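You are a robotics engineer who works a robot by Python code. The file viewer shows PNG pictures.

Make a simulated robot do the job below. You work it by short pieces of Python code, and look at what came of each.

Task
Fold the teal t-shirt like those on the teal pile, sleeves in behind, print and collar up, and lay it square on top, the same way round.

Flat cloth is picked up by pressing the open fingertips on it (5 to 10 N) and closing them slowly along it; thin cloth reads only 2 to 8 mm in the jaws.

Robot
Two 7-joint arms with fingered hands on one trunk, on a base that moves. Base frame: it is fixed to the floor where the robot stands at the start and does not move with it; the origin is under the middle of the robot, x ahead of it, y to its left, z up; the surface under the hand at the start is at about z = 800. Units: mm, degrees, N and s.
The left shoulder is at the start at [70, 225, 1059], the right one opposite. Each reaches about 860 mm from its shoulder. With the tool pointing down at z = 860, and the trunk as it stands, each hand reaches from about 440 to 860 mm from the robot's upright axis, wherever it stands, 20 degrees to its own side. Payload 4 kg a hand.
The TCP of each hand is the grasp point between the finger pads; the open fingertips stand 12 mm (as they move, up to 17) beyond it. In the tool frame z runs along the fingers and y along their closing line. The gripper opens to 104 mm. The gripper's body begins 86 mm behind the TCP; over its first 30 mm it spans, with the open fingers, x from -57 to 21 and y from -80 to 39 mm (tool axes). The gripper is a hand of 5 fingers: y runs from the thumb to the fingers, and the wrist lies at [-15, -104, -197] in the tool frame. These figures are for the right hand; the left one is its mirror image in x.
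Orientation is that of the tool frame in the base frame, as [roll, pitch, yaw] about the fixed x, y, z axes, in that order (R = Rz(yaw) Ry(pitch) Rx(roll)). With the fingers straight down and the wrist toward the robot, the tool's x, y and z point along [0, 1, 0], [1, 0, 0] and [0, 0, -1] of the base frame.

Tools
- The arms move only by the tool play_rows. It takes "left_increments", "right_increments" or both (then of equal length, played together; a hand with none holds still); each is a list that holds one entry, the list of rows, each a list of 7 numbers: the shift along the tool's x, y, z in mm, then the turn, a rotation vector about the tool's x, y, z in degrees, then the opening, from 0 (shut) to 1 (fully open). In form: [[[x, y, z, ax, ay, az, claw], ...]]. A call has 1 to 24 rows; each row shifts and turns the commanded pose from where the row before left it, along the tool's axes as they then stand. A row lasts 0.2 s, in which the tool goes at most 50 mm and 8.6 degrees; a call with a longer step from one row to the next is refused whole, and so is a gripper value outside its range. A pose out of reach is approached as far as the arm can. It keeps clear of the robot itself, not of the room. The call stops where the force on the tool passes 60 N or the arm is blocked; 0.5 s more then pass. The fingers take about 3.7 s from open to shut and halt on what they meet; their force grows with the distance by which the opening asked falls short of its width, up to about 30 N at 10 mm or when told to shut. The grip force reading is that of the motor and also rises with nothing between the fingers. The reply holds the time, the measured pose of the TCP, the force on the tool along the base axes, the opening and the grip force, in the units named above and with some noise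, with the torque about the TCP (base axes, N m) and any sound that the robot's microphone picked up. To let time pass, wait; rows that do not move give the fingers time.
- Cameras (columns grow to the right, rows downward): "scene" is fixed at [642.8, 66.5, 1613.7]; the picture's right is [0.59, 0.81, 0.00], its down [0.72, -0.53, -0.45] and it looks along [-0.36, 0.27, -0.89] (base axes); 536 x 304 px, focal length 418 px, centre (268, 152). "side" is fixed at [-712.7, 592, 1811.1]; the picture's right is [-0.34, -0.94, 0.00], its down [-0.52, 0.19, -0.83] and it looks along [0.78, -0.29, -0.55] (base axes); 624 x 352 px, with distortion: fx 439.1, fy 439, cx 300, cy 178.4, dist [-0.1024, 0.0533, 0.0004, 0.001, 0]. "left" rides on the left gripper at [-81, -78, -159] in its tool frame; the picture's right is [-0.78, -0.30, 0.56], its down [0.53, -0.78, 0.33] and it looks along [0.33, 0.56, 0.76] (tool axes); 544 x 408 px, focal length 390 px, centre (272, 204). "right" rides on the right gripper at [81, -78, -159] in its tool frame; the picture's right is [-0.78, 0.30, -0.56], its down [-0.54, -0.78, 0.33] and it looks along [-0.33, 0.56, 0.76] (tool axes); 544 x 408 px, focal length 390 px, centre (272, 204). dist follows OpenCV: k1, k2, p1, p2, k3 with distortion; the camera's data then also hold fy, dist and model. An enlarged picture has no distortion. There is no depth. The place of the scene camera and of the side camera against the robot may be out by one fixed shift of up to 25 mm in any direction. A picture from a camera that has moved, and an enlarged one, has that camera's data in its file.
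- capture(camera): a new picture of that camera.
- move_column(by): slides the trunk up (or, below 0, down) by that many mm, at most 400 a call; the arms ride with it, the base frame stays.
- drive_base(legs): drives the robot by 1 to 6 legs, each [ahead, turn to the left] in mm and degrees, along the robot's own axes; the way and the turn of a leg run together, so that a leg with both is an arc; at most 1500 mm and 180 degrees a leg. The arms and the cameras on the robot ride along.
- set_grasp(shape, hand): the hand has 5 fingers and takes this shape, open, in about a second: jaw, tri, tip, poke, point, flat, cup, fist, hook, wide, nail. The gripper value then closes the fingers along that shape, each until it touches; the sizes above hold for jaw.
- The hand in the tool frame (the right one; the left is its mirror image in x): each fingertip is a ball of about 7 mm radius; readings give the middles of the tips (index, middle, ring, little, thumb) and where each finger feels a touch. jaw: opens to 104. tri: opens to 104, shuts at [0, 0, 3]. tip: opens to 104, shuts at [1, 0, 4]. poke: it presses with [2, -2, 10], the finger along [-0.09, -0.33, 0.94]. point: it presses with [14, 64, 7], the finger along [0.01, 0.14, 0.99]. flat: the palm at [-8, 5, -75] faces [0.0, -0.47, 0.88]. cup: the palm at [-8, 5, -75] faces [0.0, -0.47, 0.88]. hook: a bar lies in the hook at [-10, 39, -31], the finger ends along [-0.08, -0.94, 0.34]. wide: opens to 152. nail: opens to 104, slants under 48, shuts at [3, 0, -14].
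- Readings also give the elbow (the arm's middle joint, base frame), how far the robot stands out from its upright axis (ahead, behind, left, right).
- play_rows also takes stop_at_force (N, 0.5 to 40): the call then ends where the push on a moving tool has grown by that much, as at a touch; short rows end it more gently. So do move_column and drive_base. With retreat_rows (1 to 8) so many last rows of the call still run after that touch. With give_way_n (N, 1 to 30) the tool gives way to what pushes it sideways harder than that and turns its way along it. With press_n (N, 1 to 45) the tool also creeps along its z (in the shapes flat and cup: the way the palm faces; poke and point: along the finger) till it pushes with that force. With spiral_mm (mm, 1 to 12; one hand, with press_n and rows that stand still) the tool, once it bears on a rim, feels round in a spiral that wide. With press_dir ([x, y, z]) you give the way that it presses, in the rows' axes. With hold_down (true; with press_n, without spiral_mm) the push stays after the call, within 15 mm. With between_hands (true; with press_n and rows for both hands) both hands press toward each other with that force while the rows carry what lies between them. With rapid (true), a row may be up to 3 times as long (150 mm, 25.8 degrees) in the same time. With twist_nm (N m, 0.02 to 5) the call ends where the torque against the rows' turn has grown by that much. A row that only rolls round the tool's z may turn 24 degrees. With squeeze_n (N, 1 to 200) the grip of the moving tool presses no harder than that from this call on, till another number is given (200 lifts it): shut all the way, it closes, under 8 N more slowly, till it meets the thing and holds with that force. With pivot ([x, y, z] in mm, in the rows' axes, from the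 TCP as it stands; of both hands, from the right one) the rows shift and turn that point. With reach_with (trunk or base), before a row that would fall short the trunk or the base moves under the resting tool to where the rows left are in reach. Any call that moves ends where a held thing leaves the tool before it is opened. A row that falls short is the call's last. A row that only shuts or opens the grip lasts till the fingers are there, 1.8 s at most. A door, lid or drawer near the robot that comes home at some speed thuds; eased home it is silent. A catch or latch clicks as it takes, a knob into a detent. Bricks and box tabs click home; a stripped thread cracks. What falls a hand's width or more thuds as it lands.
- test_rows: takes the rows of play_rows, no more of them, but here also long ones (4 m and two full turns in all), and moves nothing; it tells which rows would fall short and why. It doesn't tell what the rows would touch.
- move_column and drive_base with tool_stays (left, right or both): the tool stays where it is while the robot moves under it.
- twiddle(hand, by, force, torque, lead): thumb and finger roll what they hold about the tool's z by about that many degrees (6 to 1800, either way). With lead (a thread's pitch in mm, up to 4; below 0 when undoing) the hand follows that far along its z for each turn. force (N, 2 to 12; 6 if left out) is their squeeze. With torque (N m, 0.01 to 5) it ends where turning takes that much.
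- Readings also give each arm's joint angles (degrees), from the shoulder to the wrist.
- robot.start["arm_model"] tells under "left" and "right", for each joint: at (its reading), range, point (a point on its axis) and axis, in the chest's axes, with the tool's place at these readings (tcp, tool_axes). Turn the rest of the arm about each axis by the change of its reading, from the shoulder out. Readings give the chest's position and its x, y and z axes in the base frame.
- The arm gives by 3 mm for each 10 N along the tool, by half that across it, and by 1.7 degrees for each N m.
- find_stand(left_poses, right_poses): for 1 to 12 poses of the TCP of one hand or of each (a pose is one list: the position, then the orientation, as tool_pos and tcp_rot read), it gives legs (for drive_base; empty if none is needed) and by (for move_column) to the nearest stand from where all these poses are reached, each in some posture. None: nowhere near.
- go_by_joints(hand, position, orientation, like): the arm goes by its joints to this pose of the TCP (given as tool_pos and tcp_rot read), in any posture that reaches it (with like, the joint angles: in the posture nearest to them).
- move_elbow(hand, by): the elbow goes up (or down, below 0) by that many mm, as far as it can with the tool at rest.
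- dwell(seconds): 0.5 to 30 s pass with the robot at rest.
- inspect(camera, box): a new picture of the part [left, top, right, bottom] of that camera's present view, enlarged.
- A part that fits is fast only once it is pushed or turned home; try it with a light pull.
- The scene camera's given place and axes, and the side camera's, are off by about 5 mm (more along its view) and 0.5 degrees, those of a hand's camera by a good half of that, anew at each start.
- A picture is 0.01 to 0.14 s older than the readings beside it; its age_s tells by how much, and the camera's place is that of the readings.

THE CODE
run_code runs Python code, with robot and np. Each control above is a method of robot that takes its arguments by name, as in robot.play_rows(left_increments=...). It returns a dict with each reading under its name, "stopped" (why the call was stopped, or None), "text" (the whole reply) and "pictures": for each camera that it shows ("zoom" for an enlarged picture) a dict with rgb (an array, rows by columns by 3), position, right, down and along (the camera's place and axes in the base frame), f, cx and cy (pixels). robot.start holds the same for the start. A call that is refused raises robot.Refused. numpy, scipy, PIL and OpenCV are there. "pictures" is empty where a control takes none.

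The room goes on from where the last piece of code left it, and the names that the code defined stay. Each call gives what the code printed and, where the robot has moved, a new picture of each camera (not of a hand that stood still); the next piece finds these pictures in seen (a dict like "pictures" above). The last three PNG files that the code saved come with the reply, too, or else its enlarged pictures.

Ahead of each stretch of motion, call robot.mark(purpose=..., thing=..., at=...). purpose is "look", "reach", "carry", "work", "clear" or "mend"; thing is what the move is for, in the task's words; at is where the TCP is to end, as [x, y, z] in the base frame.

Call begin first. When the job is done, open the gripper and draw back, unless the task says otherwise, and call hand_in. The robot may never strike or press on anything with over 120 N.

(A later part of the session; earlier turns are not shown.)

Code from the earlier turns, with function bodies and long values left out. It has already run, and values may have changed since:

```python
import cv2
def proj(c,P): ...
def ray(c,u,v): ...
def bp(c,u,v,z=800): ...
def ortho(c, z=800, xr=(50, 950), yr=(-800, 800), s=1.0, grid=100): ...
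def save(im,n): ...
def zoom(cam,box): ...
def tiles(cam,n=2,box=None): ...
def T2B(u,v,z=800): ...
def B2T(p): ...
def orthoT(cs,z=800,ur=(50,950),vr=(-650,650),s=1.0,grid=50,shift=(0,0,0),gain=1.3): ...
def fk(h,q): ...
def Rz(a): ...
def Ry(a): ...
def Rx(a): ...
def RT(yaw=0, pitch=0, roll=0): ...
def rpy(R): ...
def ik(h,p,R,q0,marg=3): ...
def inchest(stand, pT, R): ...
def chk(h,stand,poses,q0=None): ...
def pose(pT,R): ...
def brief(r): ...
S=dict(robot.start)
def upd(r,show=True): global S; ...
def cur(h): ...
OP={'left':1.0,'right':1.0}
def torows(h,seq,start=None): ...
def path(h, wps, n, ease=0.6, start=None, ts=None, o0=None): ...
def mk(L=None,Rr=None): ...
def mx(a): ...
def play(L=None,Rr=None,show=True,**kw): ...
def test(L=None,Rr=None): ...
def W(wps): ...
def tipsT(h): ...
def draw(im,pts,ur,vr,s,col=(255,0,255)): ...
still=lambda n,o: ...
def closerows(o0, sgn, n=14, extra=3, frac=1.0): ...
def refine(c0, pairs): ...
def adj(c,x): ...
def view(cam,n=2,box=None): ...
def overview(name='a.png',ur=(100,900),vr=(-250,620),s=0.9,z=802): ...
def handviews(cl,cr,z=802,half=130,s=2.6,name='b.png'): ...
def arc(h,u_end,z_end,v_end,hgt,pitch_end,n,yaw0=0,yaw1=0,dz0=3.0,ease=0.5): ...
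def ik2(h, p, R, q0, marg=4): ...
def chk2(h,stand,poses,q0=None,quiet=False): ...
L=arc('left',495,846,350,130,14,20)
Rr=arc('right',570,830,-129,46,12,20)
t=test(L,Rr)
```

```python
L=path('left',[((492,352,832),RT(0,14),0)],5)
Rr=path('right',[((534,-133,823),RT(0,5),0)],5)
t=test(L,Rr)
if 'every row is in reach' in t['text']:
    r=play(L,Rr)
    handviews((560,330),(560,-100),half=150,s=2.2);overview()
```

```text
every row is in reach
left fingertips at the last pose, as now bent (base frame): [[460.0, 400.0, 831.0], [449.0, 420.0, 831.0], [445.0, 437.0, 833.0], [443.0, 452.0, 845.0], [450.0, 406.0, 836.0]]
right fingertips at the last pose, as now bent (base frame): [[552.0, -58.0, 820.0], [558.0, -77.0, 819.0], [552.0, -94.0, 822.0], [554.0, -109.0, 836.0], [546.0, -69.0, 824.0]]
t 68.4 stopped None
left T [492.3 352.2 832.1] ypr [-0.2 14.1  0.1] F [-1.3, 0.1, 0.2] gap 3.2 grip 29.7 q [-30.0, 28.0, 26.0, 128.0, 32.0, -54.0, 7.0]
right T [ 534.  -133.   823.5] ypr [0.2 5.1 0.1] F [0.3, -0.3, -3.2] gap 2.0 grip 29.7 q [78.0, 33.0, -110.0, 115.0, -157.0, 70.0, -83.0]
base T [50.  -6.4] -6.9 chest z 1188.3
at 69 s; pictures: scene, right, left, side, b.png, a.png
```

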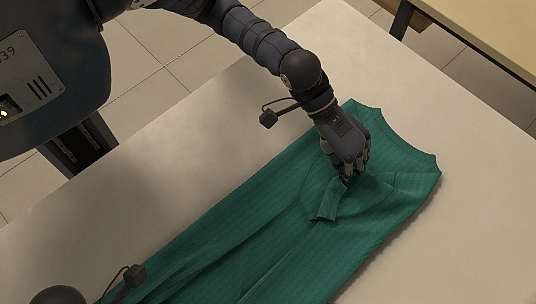

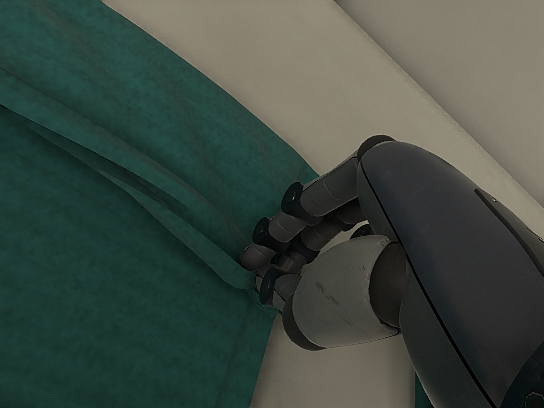

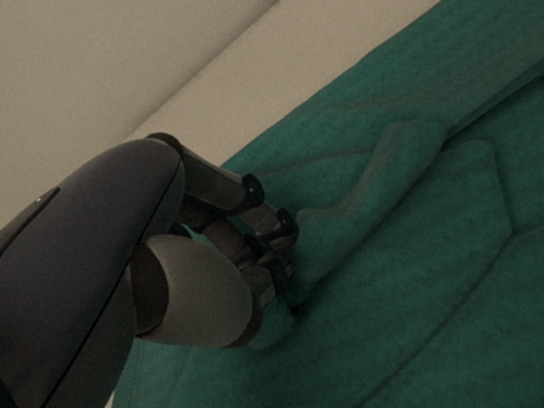

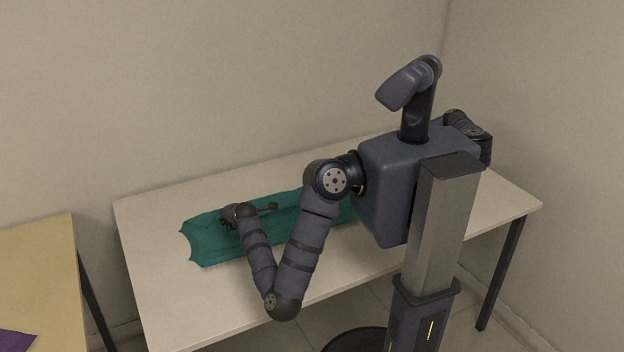

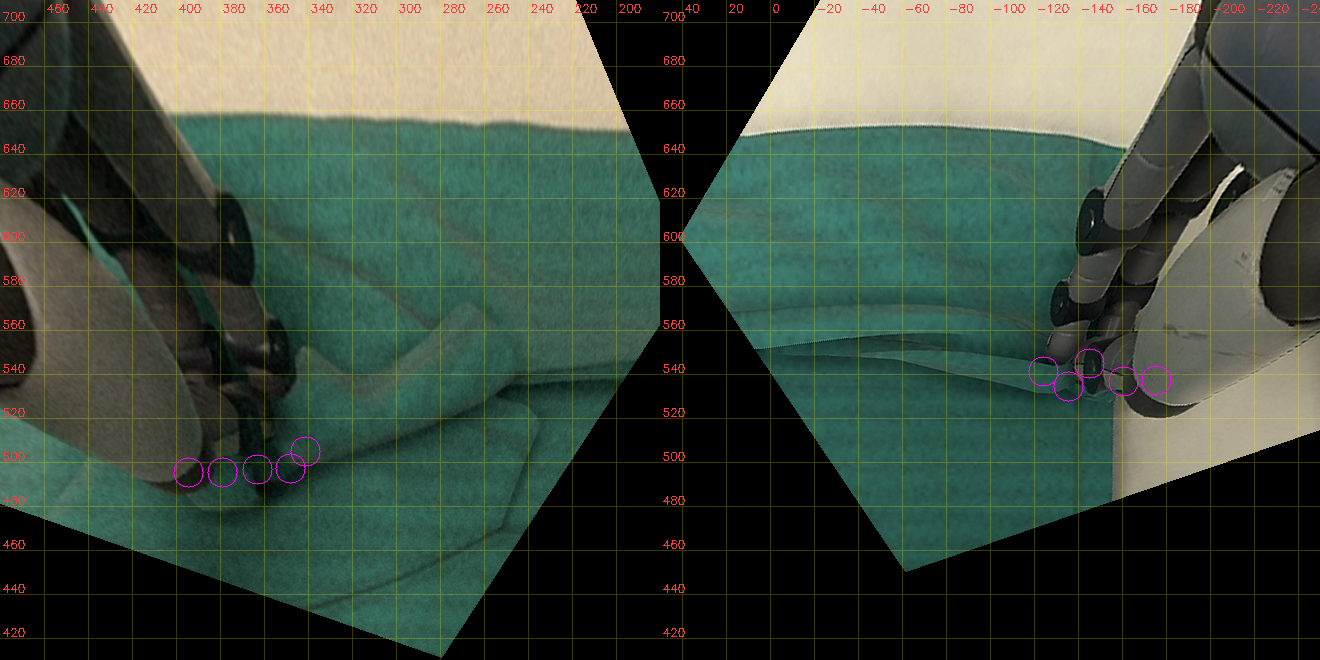

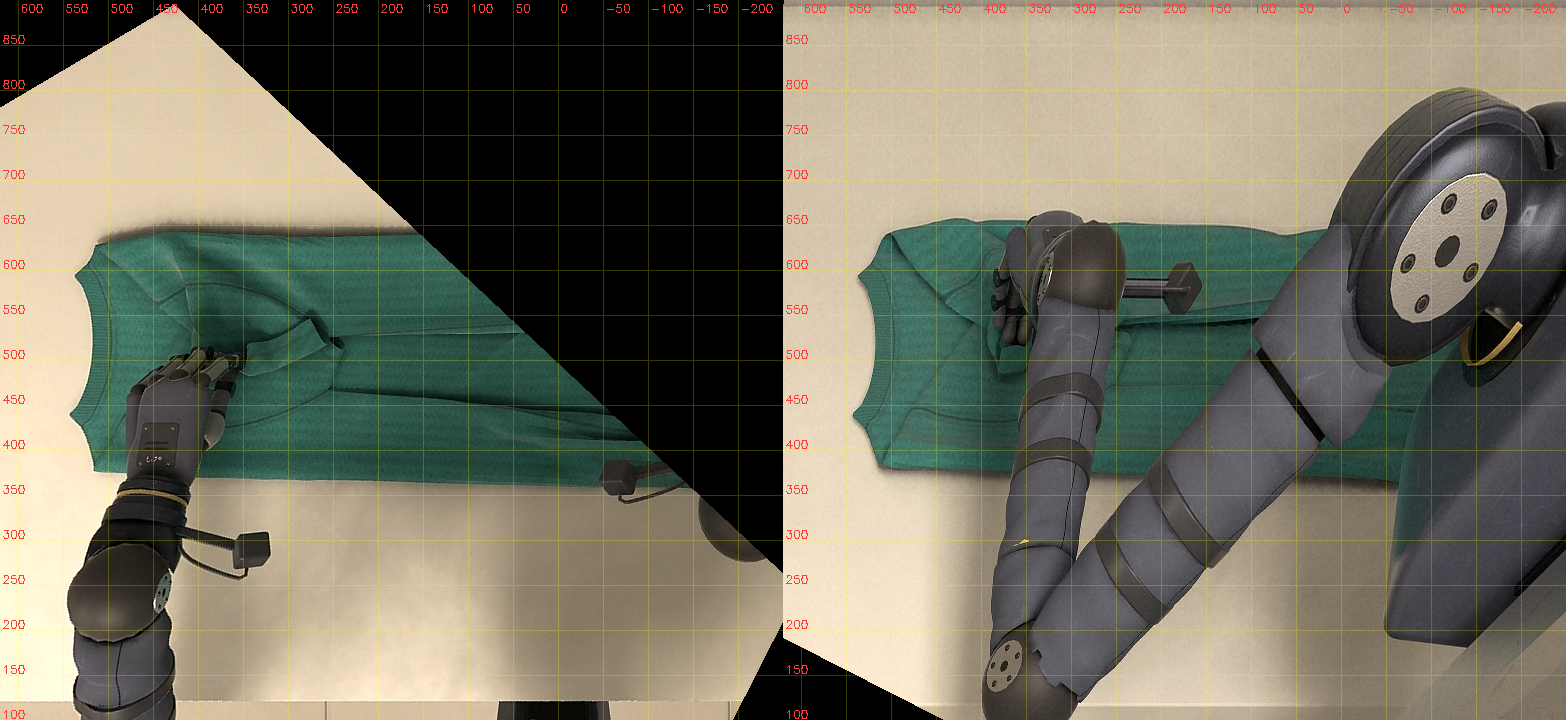

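```python
robot.mark(purpose='clear',thing='far flap of the teal t-shirt',at=T2B(460,320,900).tolist())
L=path('left',[((478,352,831),RT(0,10),.3),((432,350,829),RT(0,5),.32),((462,325,900),RT(-8,3),.34)],17,ease=0.2,ts=[0,.37,.68,1])
Rr=path('right',[((520,-133,823),RT(0,3),.3),((492,-133,824),RT(0,0),.32),((470,-140,900),RT(12,0),.34)],17,ease=0.2,ts=[0,.37,.65,1])
mx(mk(L,Rr));t=test(L,Rr)
if 'every row is in reach' in t['text']:
    r=play(L,Rr)
    overview()
```

```text
left_increments 17 max step 19.6 1.6
right_increments 17 max step 16.5 2.2
every row is in reach
left fingertips at the last pose, as now bent (base frame): [[431.0, 368.0, 897.0], [423.0, 389.0, 898.0], [422.0, 406.0, 900.0], [425.0, 421.0, 912.0], [424.0, 375.0, 903.0]]
right fingertips at the last pose, as now bent (base frame): [[487.0, -71.0, 896.0], [497.0, -89.0, 895.0], [494.0, -107.0, 899.0], [501.0, -121.0, 912.0], [484.0, -83.0, 901.0]]
t 72.6 stopped None
left T [461.4 325.1 900.2] ypr [-7.6  3.2 -0.1] F [1.0, 0.5, -0.8] gap 35.5 grip 0.1 q [-28.0, 42.0, 31.0, 138.0, 46.0, -76.0, 14.0]
right T [ 469.4 -139.2  899.6] ypr [11.9  0.4 -0.1] F [-0.5, -0.8, -3.3] gap 34.6 grip 0.1 q [88.0, 42.0, -108.0, 132.0, -143.0, 69.0, -95.0]
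base T [50.  -6.4] -6.9 chest z 1188.2
at 73 s; pictures: scene, right, left, side, a.png
```

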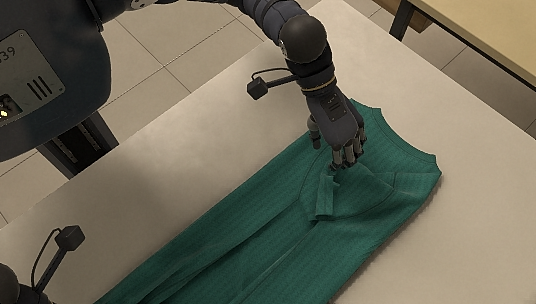

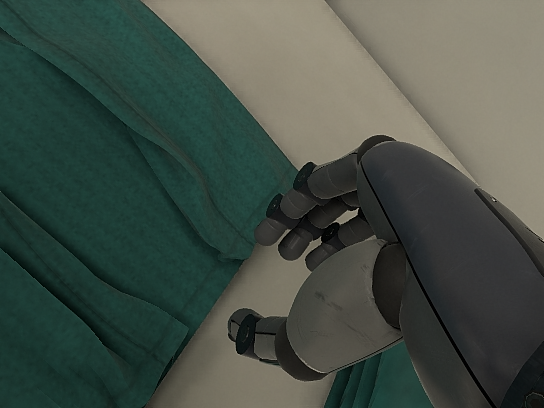

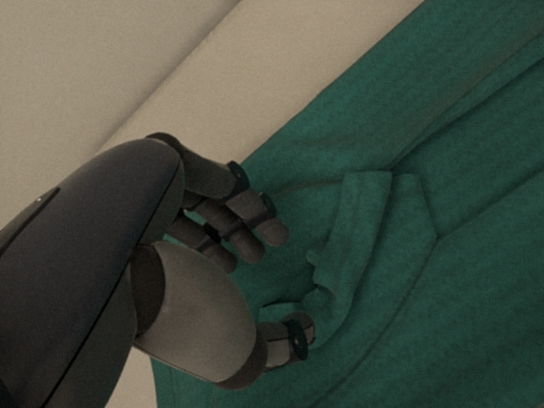

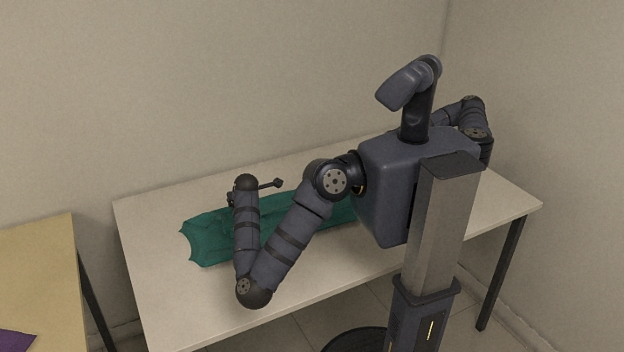

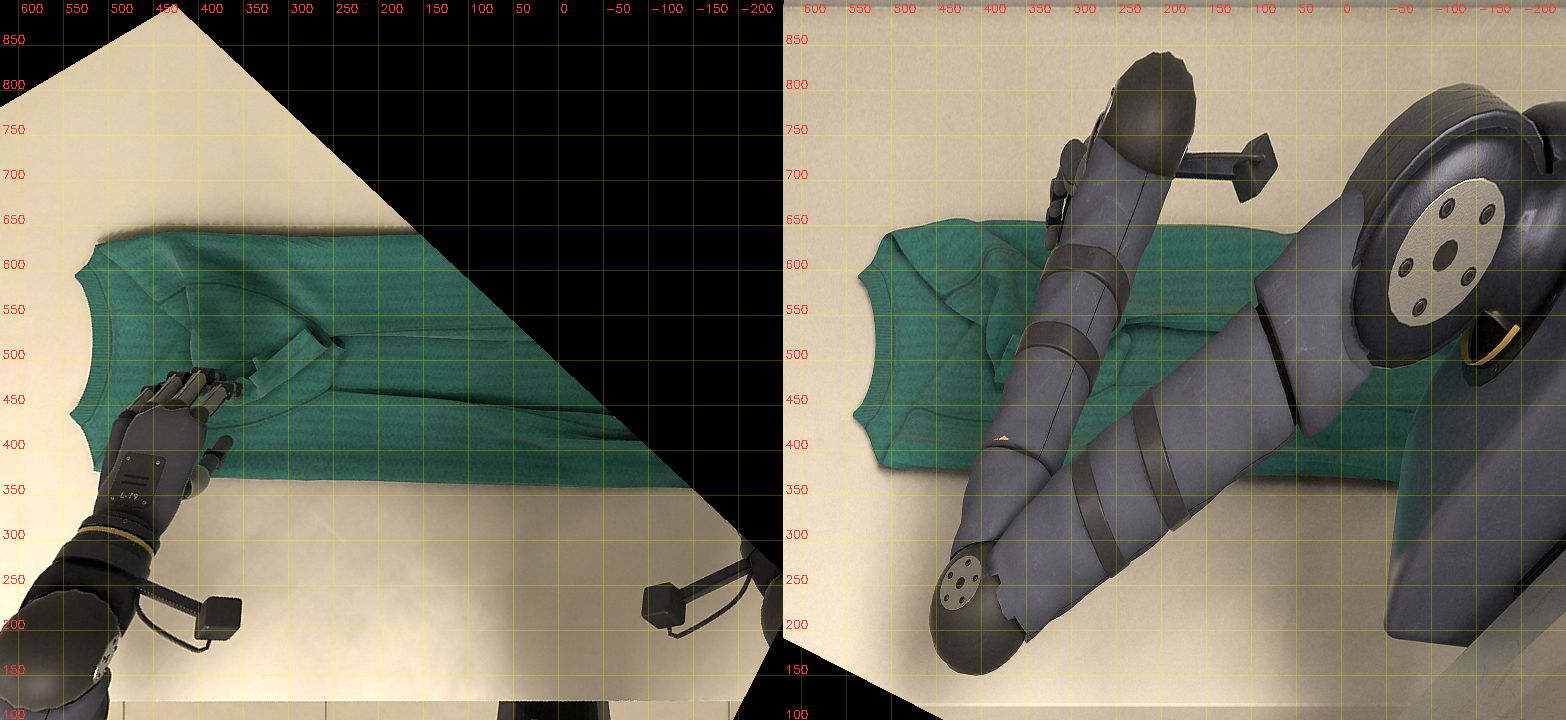

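```python
a=zoom('scene',[285,135,445,245]);c=zoom('left',[230,130,470,360])
save(np.clip(np.hstack([cv2.resize(a['rgb'],(900,int(900*a['rgb'].shape[0]/a['rgb'].shape[1])))[:480],cv2.resize(c['rgb'],(640,480))])*1.5,0,255).astype('u1') if int(900*a['rgb'].shape[0]/a['rgb'].shape[1])>=480 else a['rgb'],'a.png')
ur,vr=(340,680),(180,580)
save(np.hstack([orthoT(view('scene',1,(270,80,460,270)),z=815,ur=ur,vr=vr,s=1.9,grid=20,gain=1.6),orthoT(tiles('left',1),z=815,ur=ur,vr=vr,s=1.9,grid=20,gain=1.8)]),'b.png')
save(orthoT(tiles('right',1),z=808,ur=(340,680),vr=(-220,80),s=2.2,grid=20,gain=1.7),'c.png')
```

```text
at 73 s; pictures: a.png, b.png, c.png
```

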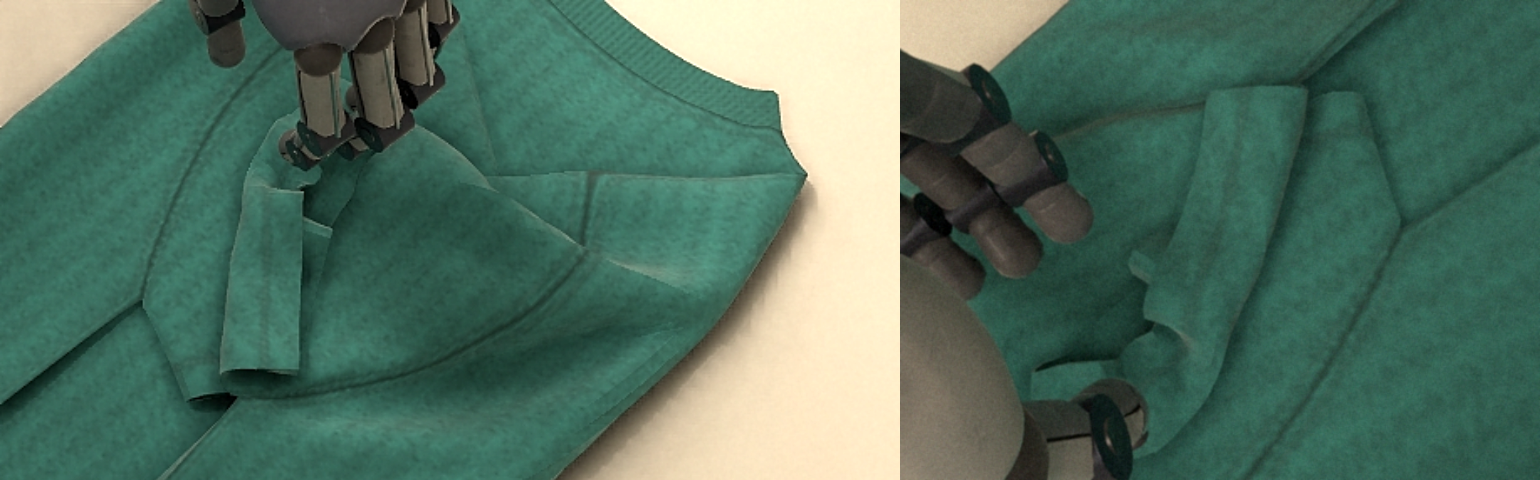

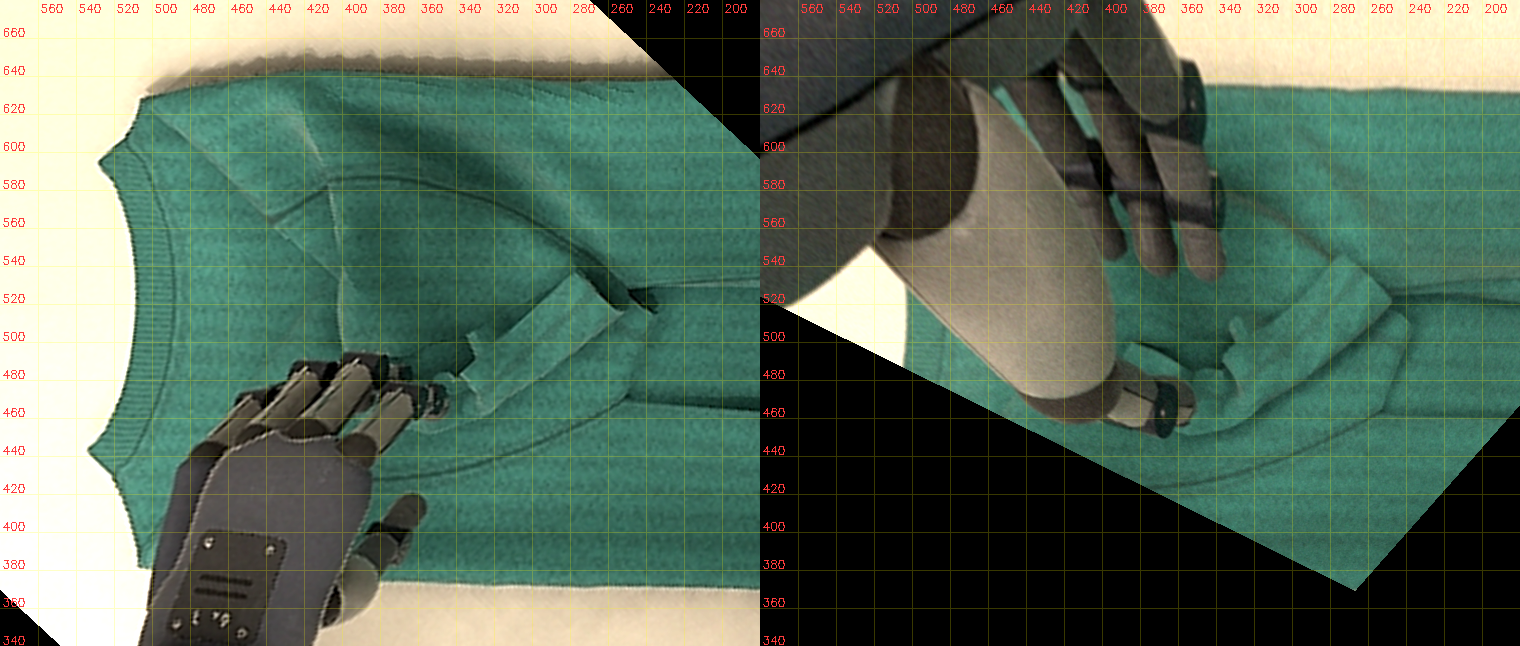

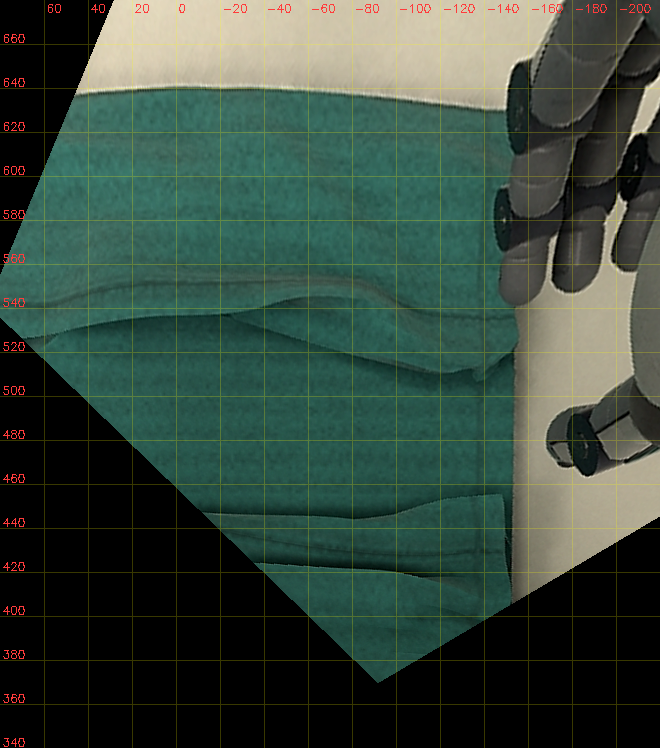

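```python
def trial(vd,ve,yl,yr,yra,yre):
    Lw=[((540,150,910),RT(-40),.42),((600,-60,880),RT(yl),.42),((600,-118,818),RT(yl),.42),((600,(vd-100)/2,950),RT(yl),0),((600,vd,1080),RT(yl+10),0),((600,-100,1100),RT(yl+5),0),((600,0,1090),RT(yl),0),((600,130,980),RT(yl,5),0),((600,ve,850),RT(yl,15),0),((600,ve+50,845),RT(yl,5),.3)]
    Rw=[((430,-135,900),RT(40),.42),((388,-120,880),RT(yr),.42),((388,-118,818),RT(yr),.42),((388,(vd-100)/2,950),RT((yr+yra)/2),0),((388,vd,1080),RT(yra),0),((388,-100,1100),RT(yra),0),((388,0,1090),RT((yra+yre)/2),0),((388,130,980),RT(yre),0),((388,ve,850),RT(yre,-5),0),((388,ve+50,845),RT(yre),.3)]
    t=robot.test_rows(**mk(W(Lw),W(Rw)));print((vd,ve,yl,yr,yra,yre),[l for l in t['text'].split('\n') if 'fingertips' not in l])
trial(-190,250,-85,70,50,70)
trial(-190,250,-85,80,65,80)
trial(-220,220,-85,70,50,75)
trial(-130,300,-85,75,60,80)
```

```text
(-190, 250, -85, 70, 50, 70) ["right hand would fall short: row 10 (row 10: the arm would meet the robot's body; short by 44.0 mm and 4.0 degrees; no clear posture reaches the last pose from here; it does with the tool turned by [13.0, 8.0, 0.0] degrees about the base axes; with reach_with the robot looks for a place from which the rows are in reach)"]
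(-190, 250, -85, 80, 65, 80) ['right hand would fall short: row 4, 5, 6, 10 (row 4: joint 3, 7 at its end (1 is at the shoulder); short by 35.0 mm and 2.0 degrees; no clear posture reaches the last pose from here; it does with the tool turned by [15.0, -1.0, 0.0] degrees about the base axes; with reach_with the robot looks for a place from which the rows are in reach)']
(-220, 220, -85, 70, 50, 75) ['every row is in reach']
(-130, 300, -85, 75, 60, 80) ["right hand would fall short: row 9, 10 (row 9: the arm would meet the robot's body; short by 50.0 mm and 1.0 degrees; no clear posture reaches the last pose from here; with reach_with the robot looks for a place from which the rows are in reach)"]
at 73 s; pictures: scene, side
```

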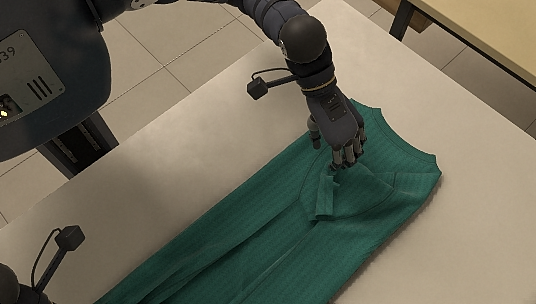

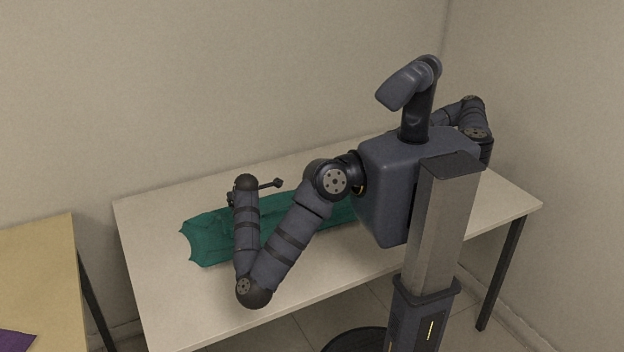

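```python
robot.mark(purpose='reach',thing='hem corners of the teal t-shirt',at=T2B(600,-118,818).tolist())
L=path('left',[((540,130,915),RT(-42),.42),((596,-80,880),RT(-80),.42),((600,-117,845),RT(-85),.42)],17,ease=0.5)
Rr=path('right',[((430,-135,900),RT(40),.42),((390,-120,872),RT(66),.42),((388,-117,845),RT(70),.42)],17,ease=0.5)
mx(mk(L,Rr));t=test(L,Rr)
if 'every row is in reach' in t['text']:
    r=play(L,Rr)
    handviews((560,-130),(430,-90),z=808,half=130,s=2.5);overview()
```

```text
left_increments 17 max step 37.9 6.3
right_increments 17 max step 13.0 4.5
every row is in reach
left fingertips at the last pose, as now bent (base frame): [[608.0, -69.0, 839.0], [625.0, -65.0, 839.0], [642.0, -62.0, 843.0], [657.0, -61.0, 855.0], [604.0, -19.0, 840.0]]
right fingertips at the last pose, as now bent (base frame): [[399.0, -44.0, 841.0], [416.0, -47.0, 841.0], [432.0, -51.0, 844.0], [448.0, -52.0, 857.0], [394.0, -94.0, 842.0]]
t 76.5 stopped None
left T [ 599.5 -118.1  843. ] ypr [-85.   -0.3  -0.1] F [1.0, -0.1, 0.2] gap 43.0 grip 0.1 q [47.0, 7.0, -45.0, 75.0, 58.0, -75.0, -36.0]
right T [ 388.1 -117.8  844.8] ypr [70.1 -0.2  0.2] F [-0.5, 2.4, -6.0] gap 42.5 grip 0.1 q [95.0, 44.0, -128.0, 129.0, -127.0, 26.0, -156.0]
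base T [50.  -6.4] -6.9 chest z 1187.9
at 76 s; pictures: scene, right, left, side, b.png, a.png
```

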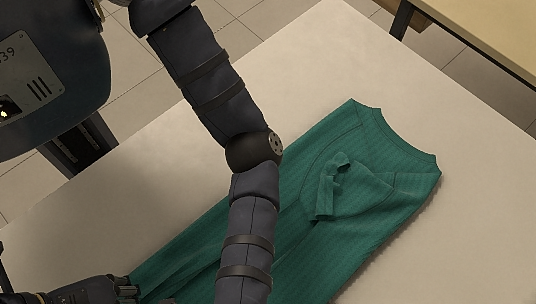

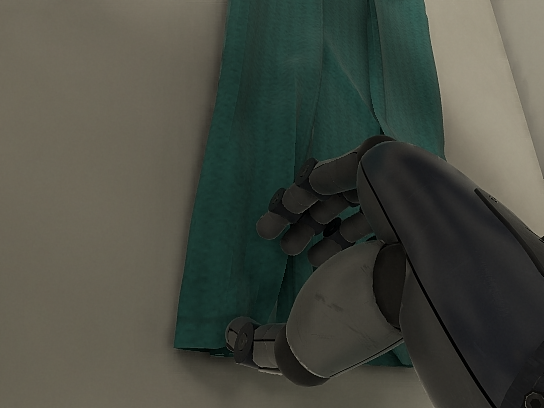

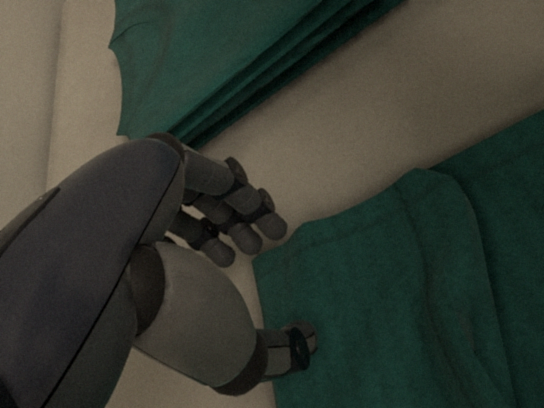

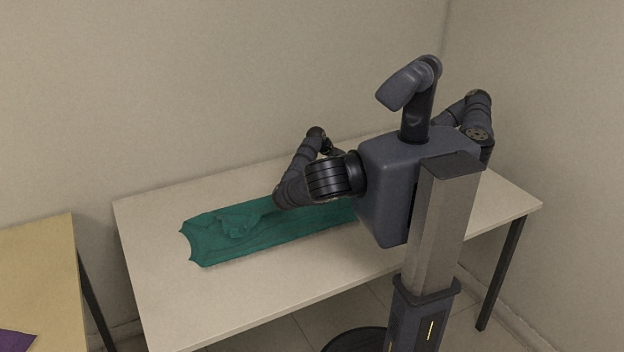

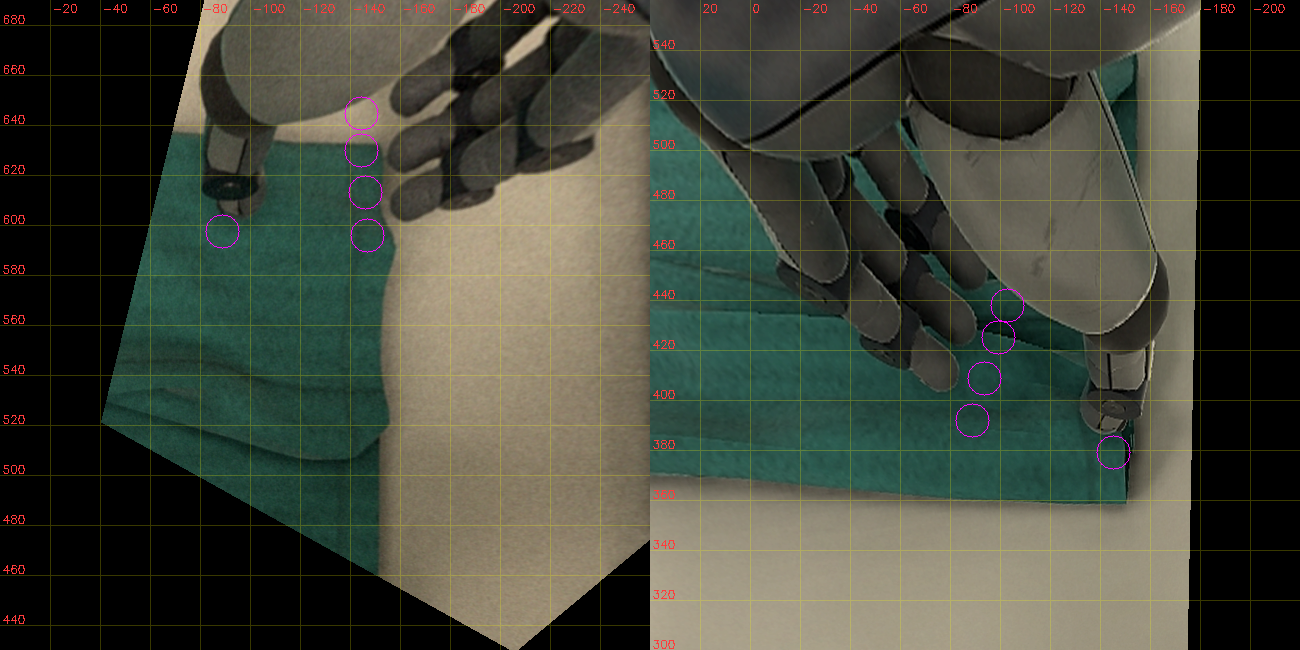

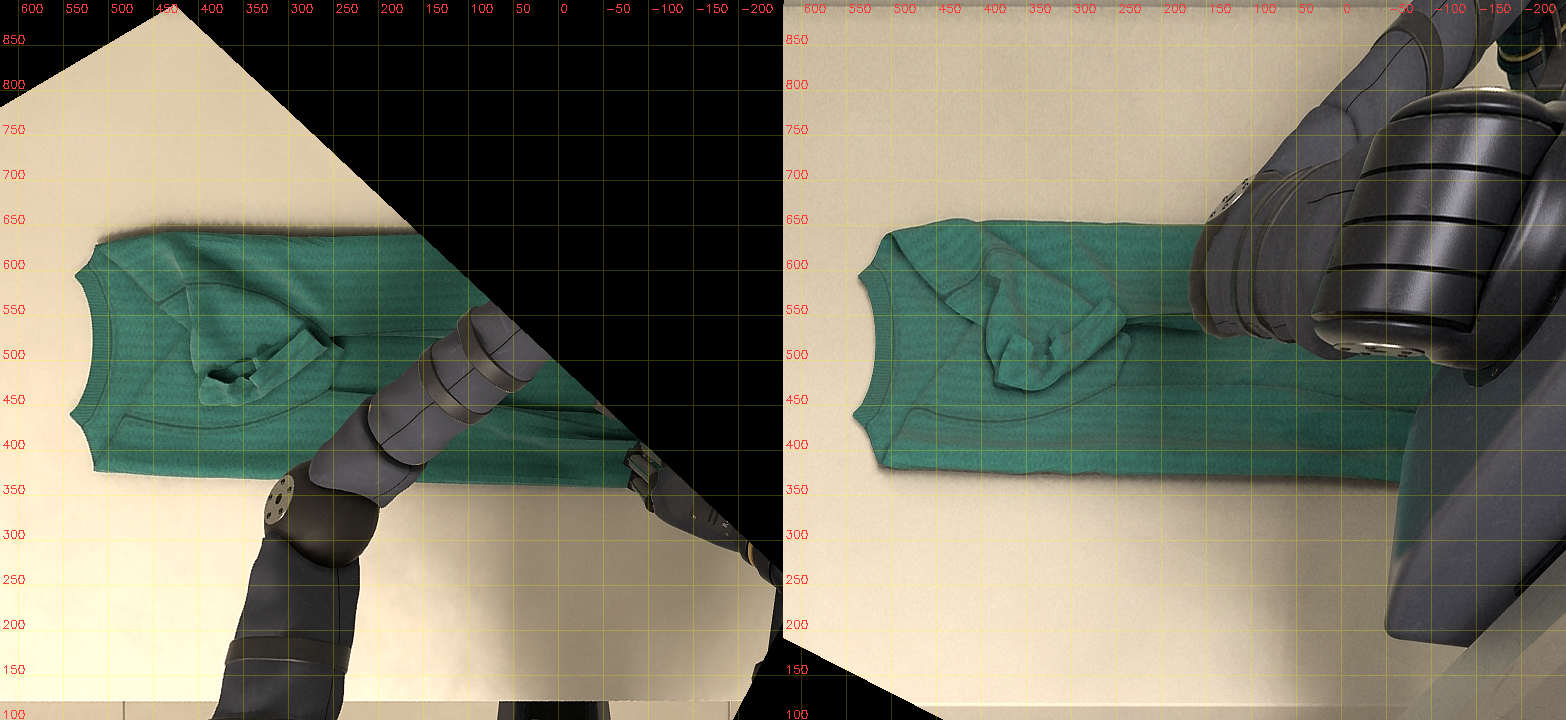

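```python
L=path('left',[((600,-117,822),RT(-85),.42)],3)
Rr=path('right',[((387,-116,822),RT(70),.42)],3)
r=play(L,Rr)
r=upd(robot.play_rows(left_increments=still(4,.42),right_increments=still(4,.42),press_n=7))
if max(S['left_tool_pos'][2],S['right_tool_pos'][2])<820 and min(S['left_ft_force'][2],S['right_ft_force'][2])>3.5:
    r=upd(robot.play_rows(left_increments=closerows(.42,-1,n=10,extra=2),right_increments=closerows(.42,1,n=10,extra=2),press_n=7))
    OP['left']=OP['right']=0
print(S['left_fingertips'],S['right_fingertips'])
zl=zoom('left',[150,150,450,375]);zr=zoom('right',[130,150,430,375])
save(np.clip(np.hstack([zl['rgb'],zr['rgb']])*1.8,0,255).astype('u1'),'b.png');overview()
```

```text
t 77.5 stopped None
left T [ 599.9 -117.2  822.4] ypr [-85.4   0.1   0.3] F [1.4, -0.5, -0.2] gap 43.0 grip 0.0 q [46.0, 7.0, -46.0, 73.0, 58.0, -73.0, -38.0]
right T [ 387.4 -115.7  822.1] ypr [70.   0.2  0. ] F [-0.9, 2.7, -4.1] gap 42.5 grip 0.0 q [90.0, 44.0, -127.0, 127.0, -132.0, 26.0, -154.0]
base T [50.  -6.4] -6.9 chest z 1187.9
t 78.8 stopped None
left T [ 599.2 -116.9  814.7] ypr [-85.4   0.4   0.4] F [1.4, -0.6, 6.0] gap 43.2 grip 0.0 q [45.0, 7.0, -46.0, 72.0, 58.0, -72.0, -40.0]
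right T [ 387.3 -113.9  814.6] ypr [70.   0.6 -0.4] F [0.0, 1.3, 10.0] gap 42.7 grip 0.1 q [88.0, 44.0, -126.0, 126.0, -134.0, 26.0, -154.0]
base T [50.  -6.4] -6.9 chest z 1188.1
t 81.8 stopped None
left T [597.8 -98.6 814.1] ypr [-85.5   0.7   0.5] F [1.6, -1.3, 8.0] gap 7.7 grip 29.8 q [44.0, 10.0, -45.0, 75.0, 59.0, -72.0, -40.0]
right T [392.7 -94.7 813.6] ypr [70.1  0.6 -0.3] F [-1.0, 1.0, 7.5] gap 4.7 grip 29.8 q [86.0, 40.0, -124.0, 124.0, -134.0, 27.0, -152.0]
base T [50.  -6.4] -6.8 chest z 1188.0
[[-4.7, 13.1, 3.9], [11.4, 7.3, 1.9], [27.6, 6.9, 1.7], [43.0, 7.8, -11.8], [-3.3, 1.8, -1.6]] [[5.8, 6.4, 3.3], [-12.9, 7.9, 2.2], [-28.1, 4.9, 1.4], [-42.3, 5.8, -11.9], [-3.1, -2.2, -1.5]]
at 82 s; pictures: scene, right, left, side, b.png, a.png
```

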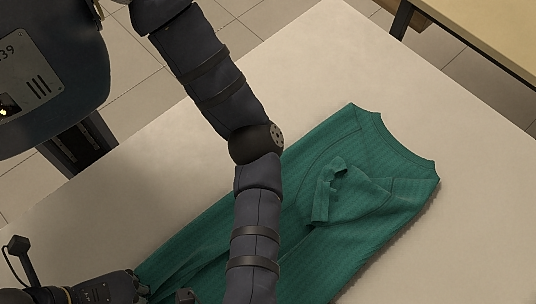

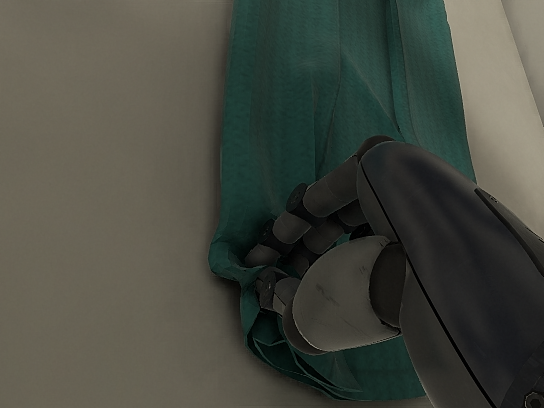

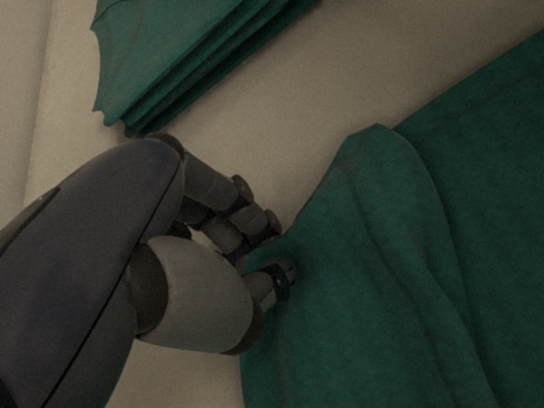

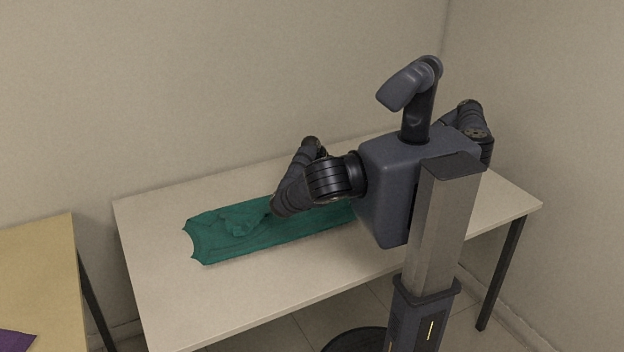

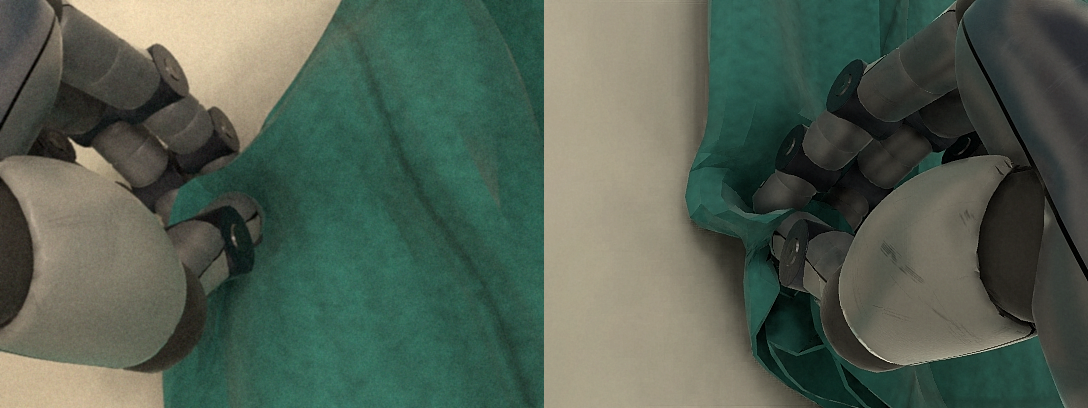

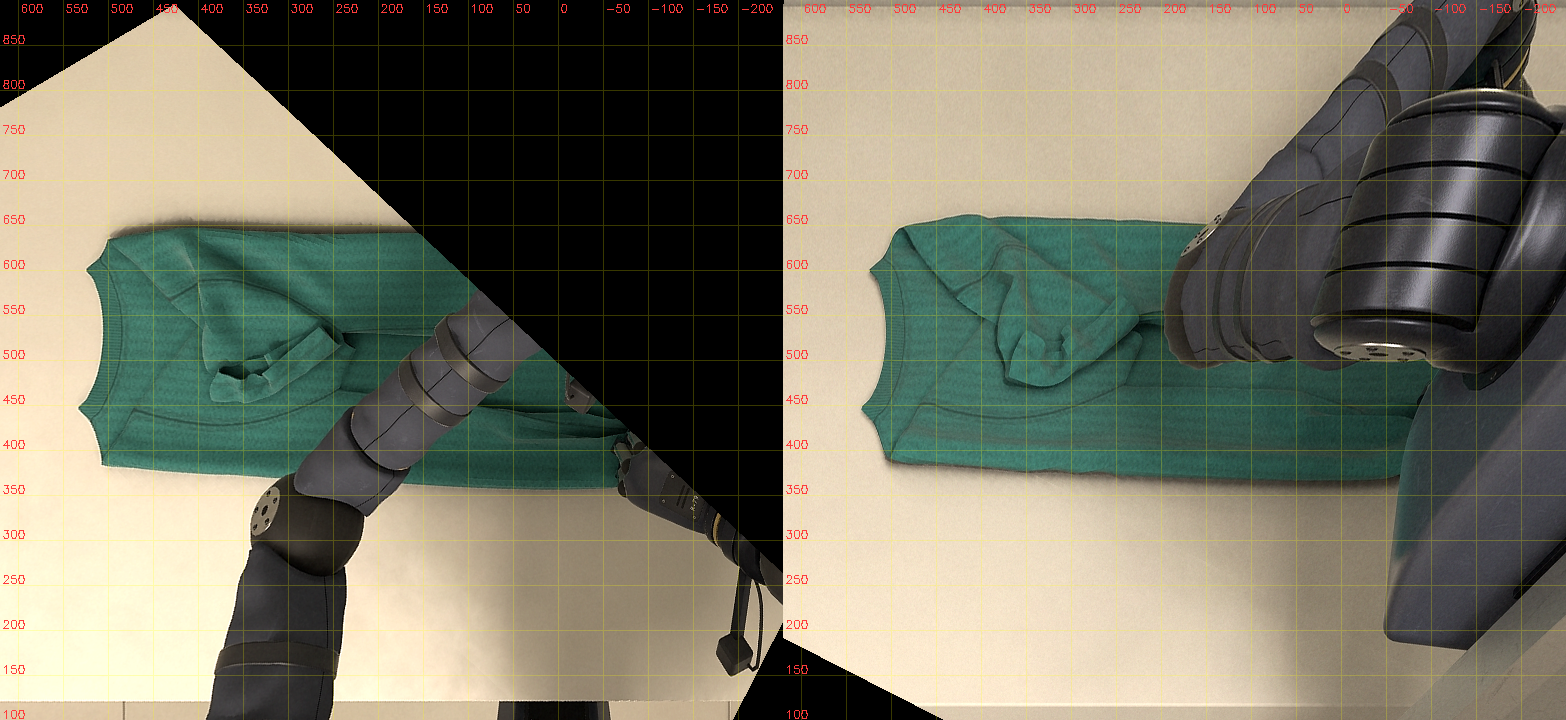

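```python
robot.mark(purpose='work',thing='fold the teal t-shirt in half, hem to collar',at=T2B(603,220,850).tolist())
L=path('left',[((600,-135,905),RT(-83),0),((603,-222,1075),RT(-76),0)],16,ease=0.7)
Rr=path('right',[((395,-132,905),RT(63),0),((397,-219,1075),RT(52),0)],16,ease=0.7)
mx(mk(L,Rr));t=test(L,Rr)
if 'every row is in reach' in t['text']:
    r=play(L,Rr)
    overview()
```

```text
left_increments 16 max step 25.1 0.9
right_increments 16 max step 25.2 1.7
every row is in reach
left fingertips at the last pose, as now bent (base frame): [[629.0, -162.0, 1063.0], [641.0, -149.0, 1065.0], [657.0, -143.0, 1066.0], [672.0, -139.0, 1079.0], [627.0, -150.0, 1069.0]]
right fingertips at the last pose, as now bent (base frame): [[422.0, -160.0, 1066.0], [438.0, -168.0, 1067.0], [450.0, -179.0, 1068.0], [463.0, -185.0, 1081.0], [425.0, -172.0, 1070.0]]
t 85.6 stopped None
left T [ 605.9 -222.4 1066.5] ypr [-75.8  -0.5  -0.2] F [1.7, 0.3, -1.6] gap 1.4 grip 30.0 q [81.0, -3.0, -59.0, 65.0, 72.0, -78.0, -8.0]
right T [ 399.9 -219.7 1069.3] ypr [51.7 -0.6  0.2] F [-0.9, 3.4, -5.5] gap 0.4 grip 30.4 q [88.0, 72.0, -69.0, 136.0, -81.0, 67.0, -172.0]
base T [50.  -6.4] -6.9 chest z 1189.7
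at 86 s; pictures: scene, right, left, side, a.png
```

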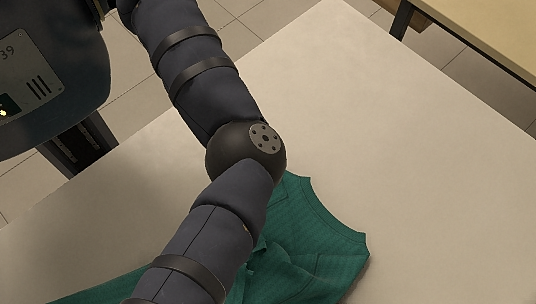

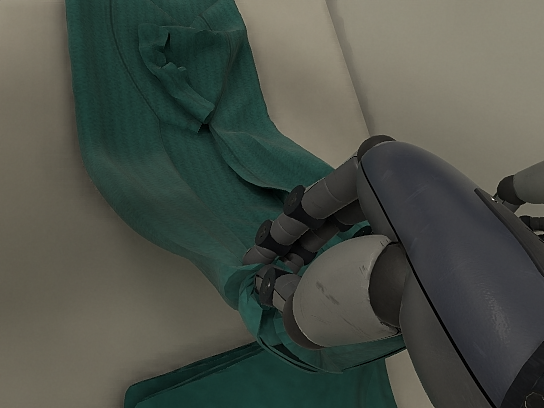

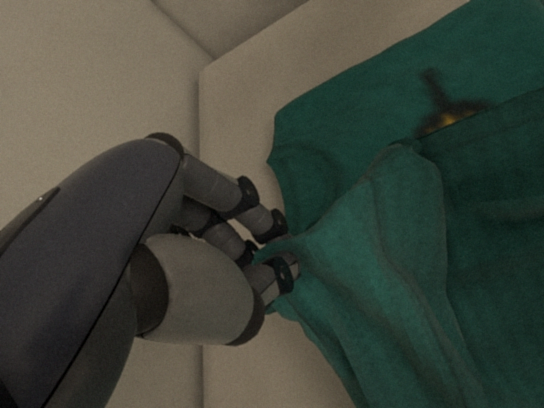

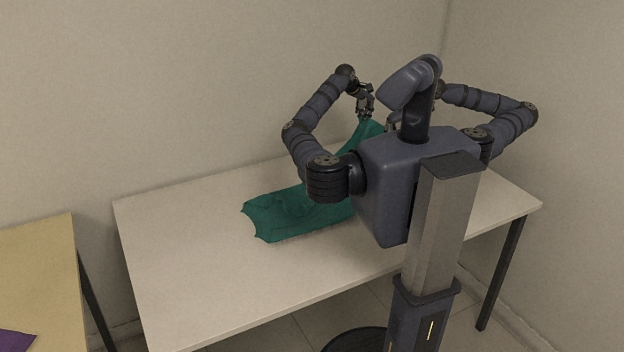

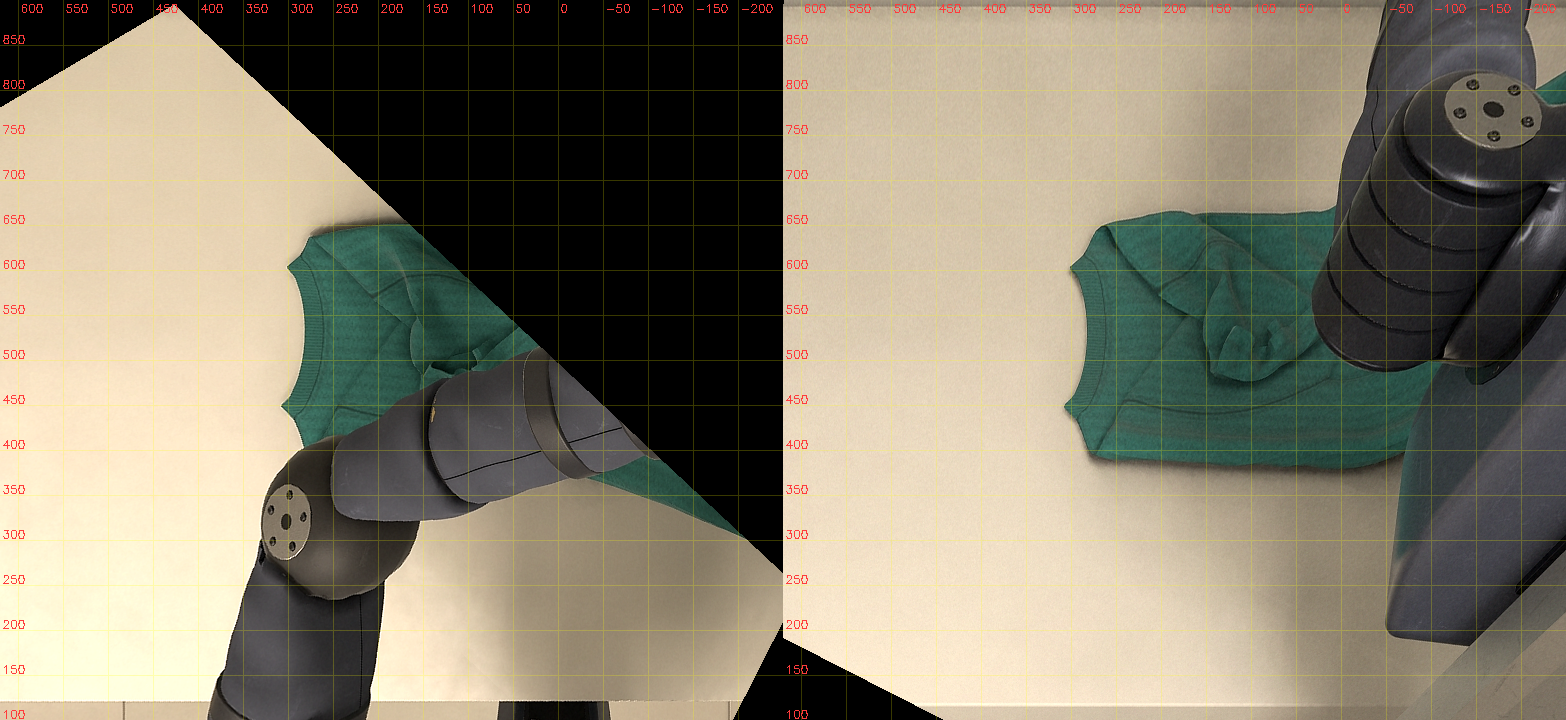

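```python
L=path('left',[((610,-70,1072),RT(-84),0),((615,70,1010),RT(-90,8),0),((619,190,862),RT(-92,22),0)],22,ease=0.6)
Rr=path('right',[((405,-68,1072),RT(58),0),((411,72,1010),RT(70,-6),0),((416,192,862),RT(80,-15),0)],22,ease=0.6)
mx(mk(L,Rr));t=test(L,Rr)
if 'every row is in reach' in t['text']:
    r=play(L,Rr)
    overview(ur=(250,800),vr=(-200,420),s=1.25,z=812)
```

```text
left_increments 22 max step 31.9 2.1
right_increments 22 max step 31.9 2.6
every row is in reach
left fingertips at the last pose, as now bent (base frame): [[583.0, 248.0, 864.0], [600.0, 265.0, 863.0], [618.0, 264.0, 864.0], [632.0, 269.0, 876.0], [584.0, 261.0, 865.0]]
right fingertips at the last pose, as now bent (base frame): [[383.0, 248.0, 856.0], [400.0, 249.0, 855.0], [417.0, 242.0, 861.0], [432.0, 246.0, 873.0], [391.0, 242.0, 863.0]]
t 91.1 stopped None
left T [617.6 190.2 863.4] ypr [-91.7  21.8  -0.2] F [2.1, 0.4, -0.5] gap 1.4 grip 29.0 q [38.0, 45.0, -31.0, 70.0, 111.0, -82.0, -82.0]
right T [414.3 192.6 861.7] ypr [ 80.  -14.8  -0.2] F [-3.1, 3.5, -4.0] gap 0.2 grip 30.2 q [75.0, -15.0, -96.0, 81.0, -109.0, 64.0, -168.0]
base T [50.  -6.4] -6.9 chest z 1189.7
at 91 s; pictures: scene, right, left, side, a.png
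```

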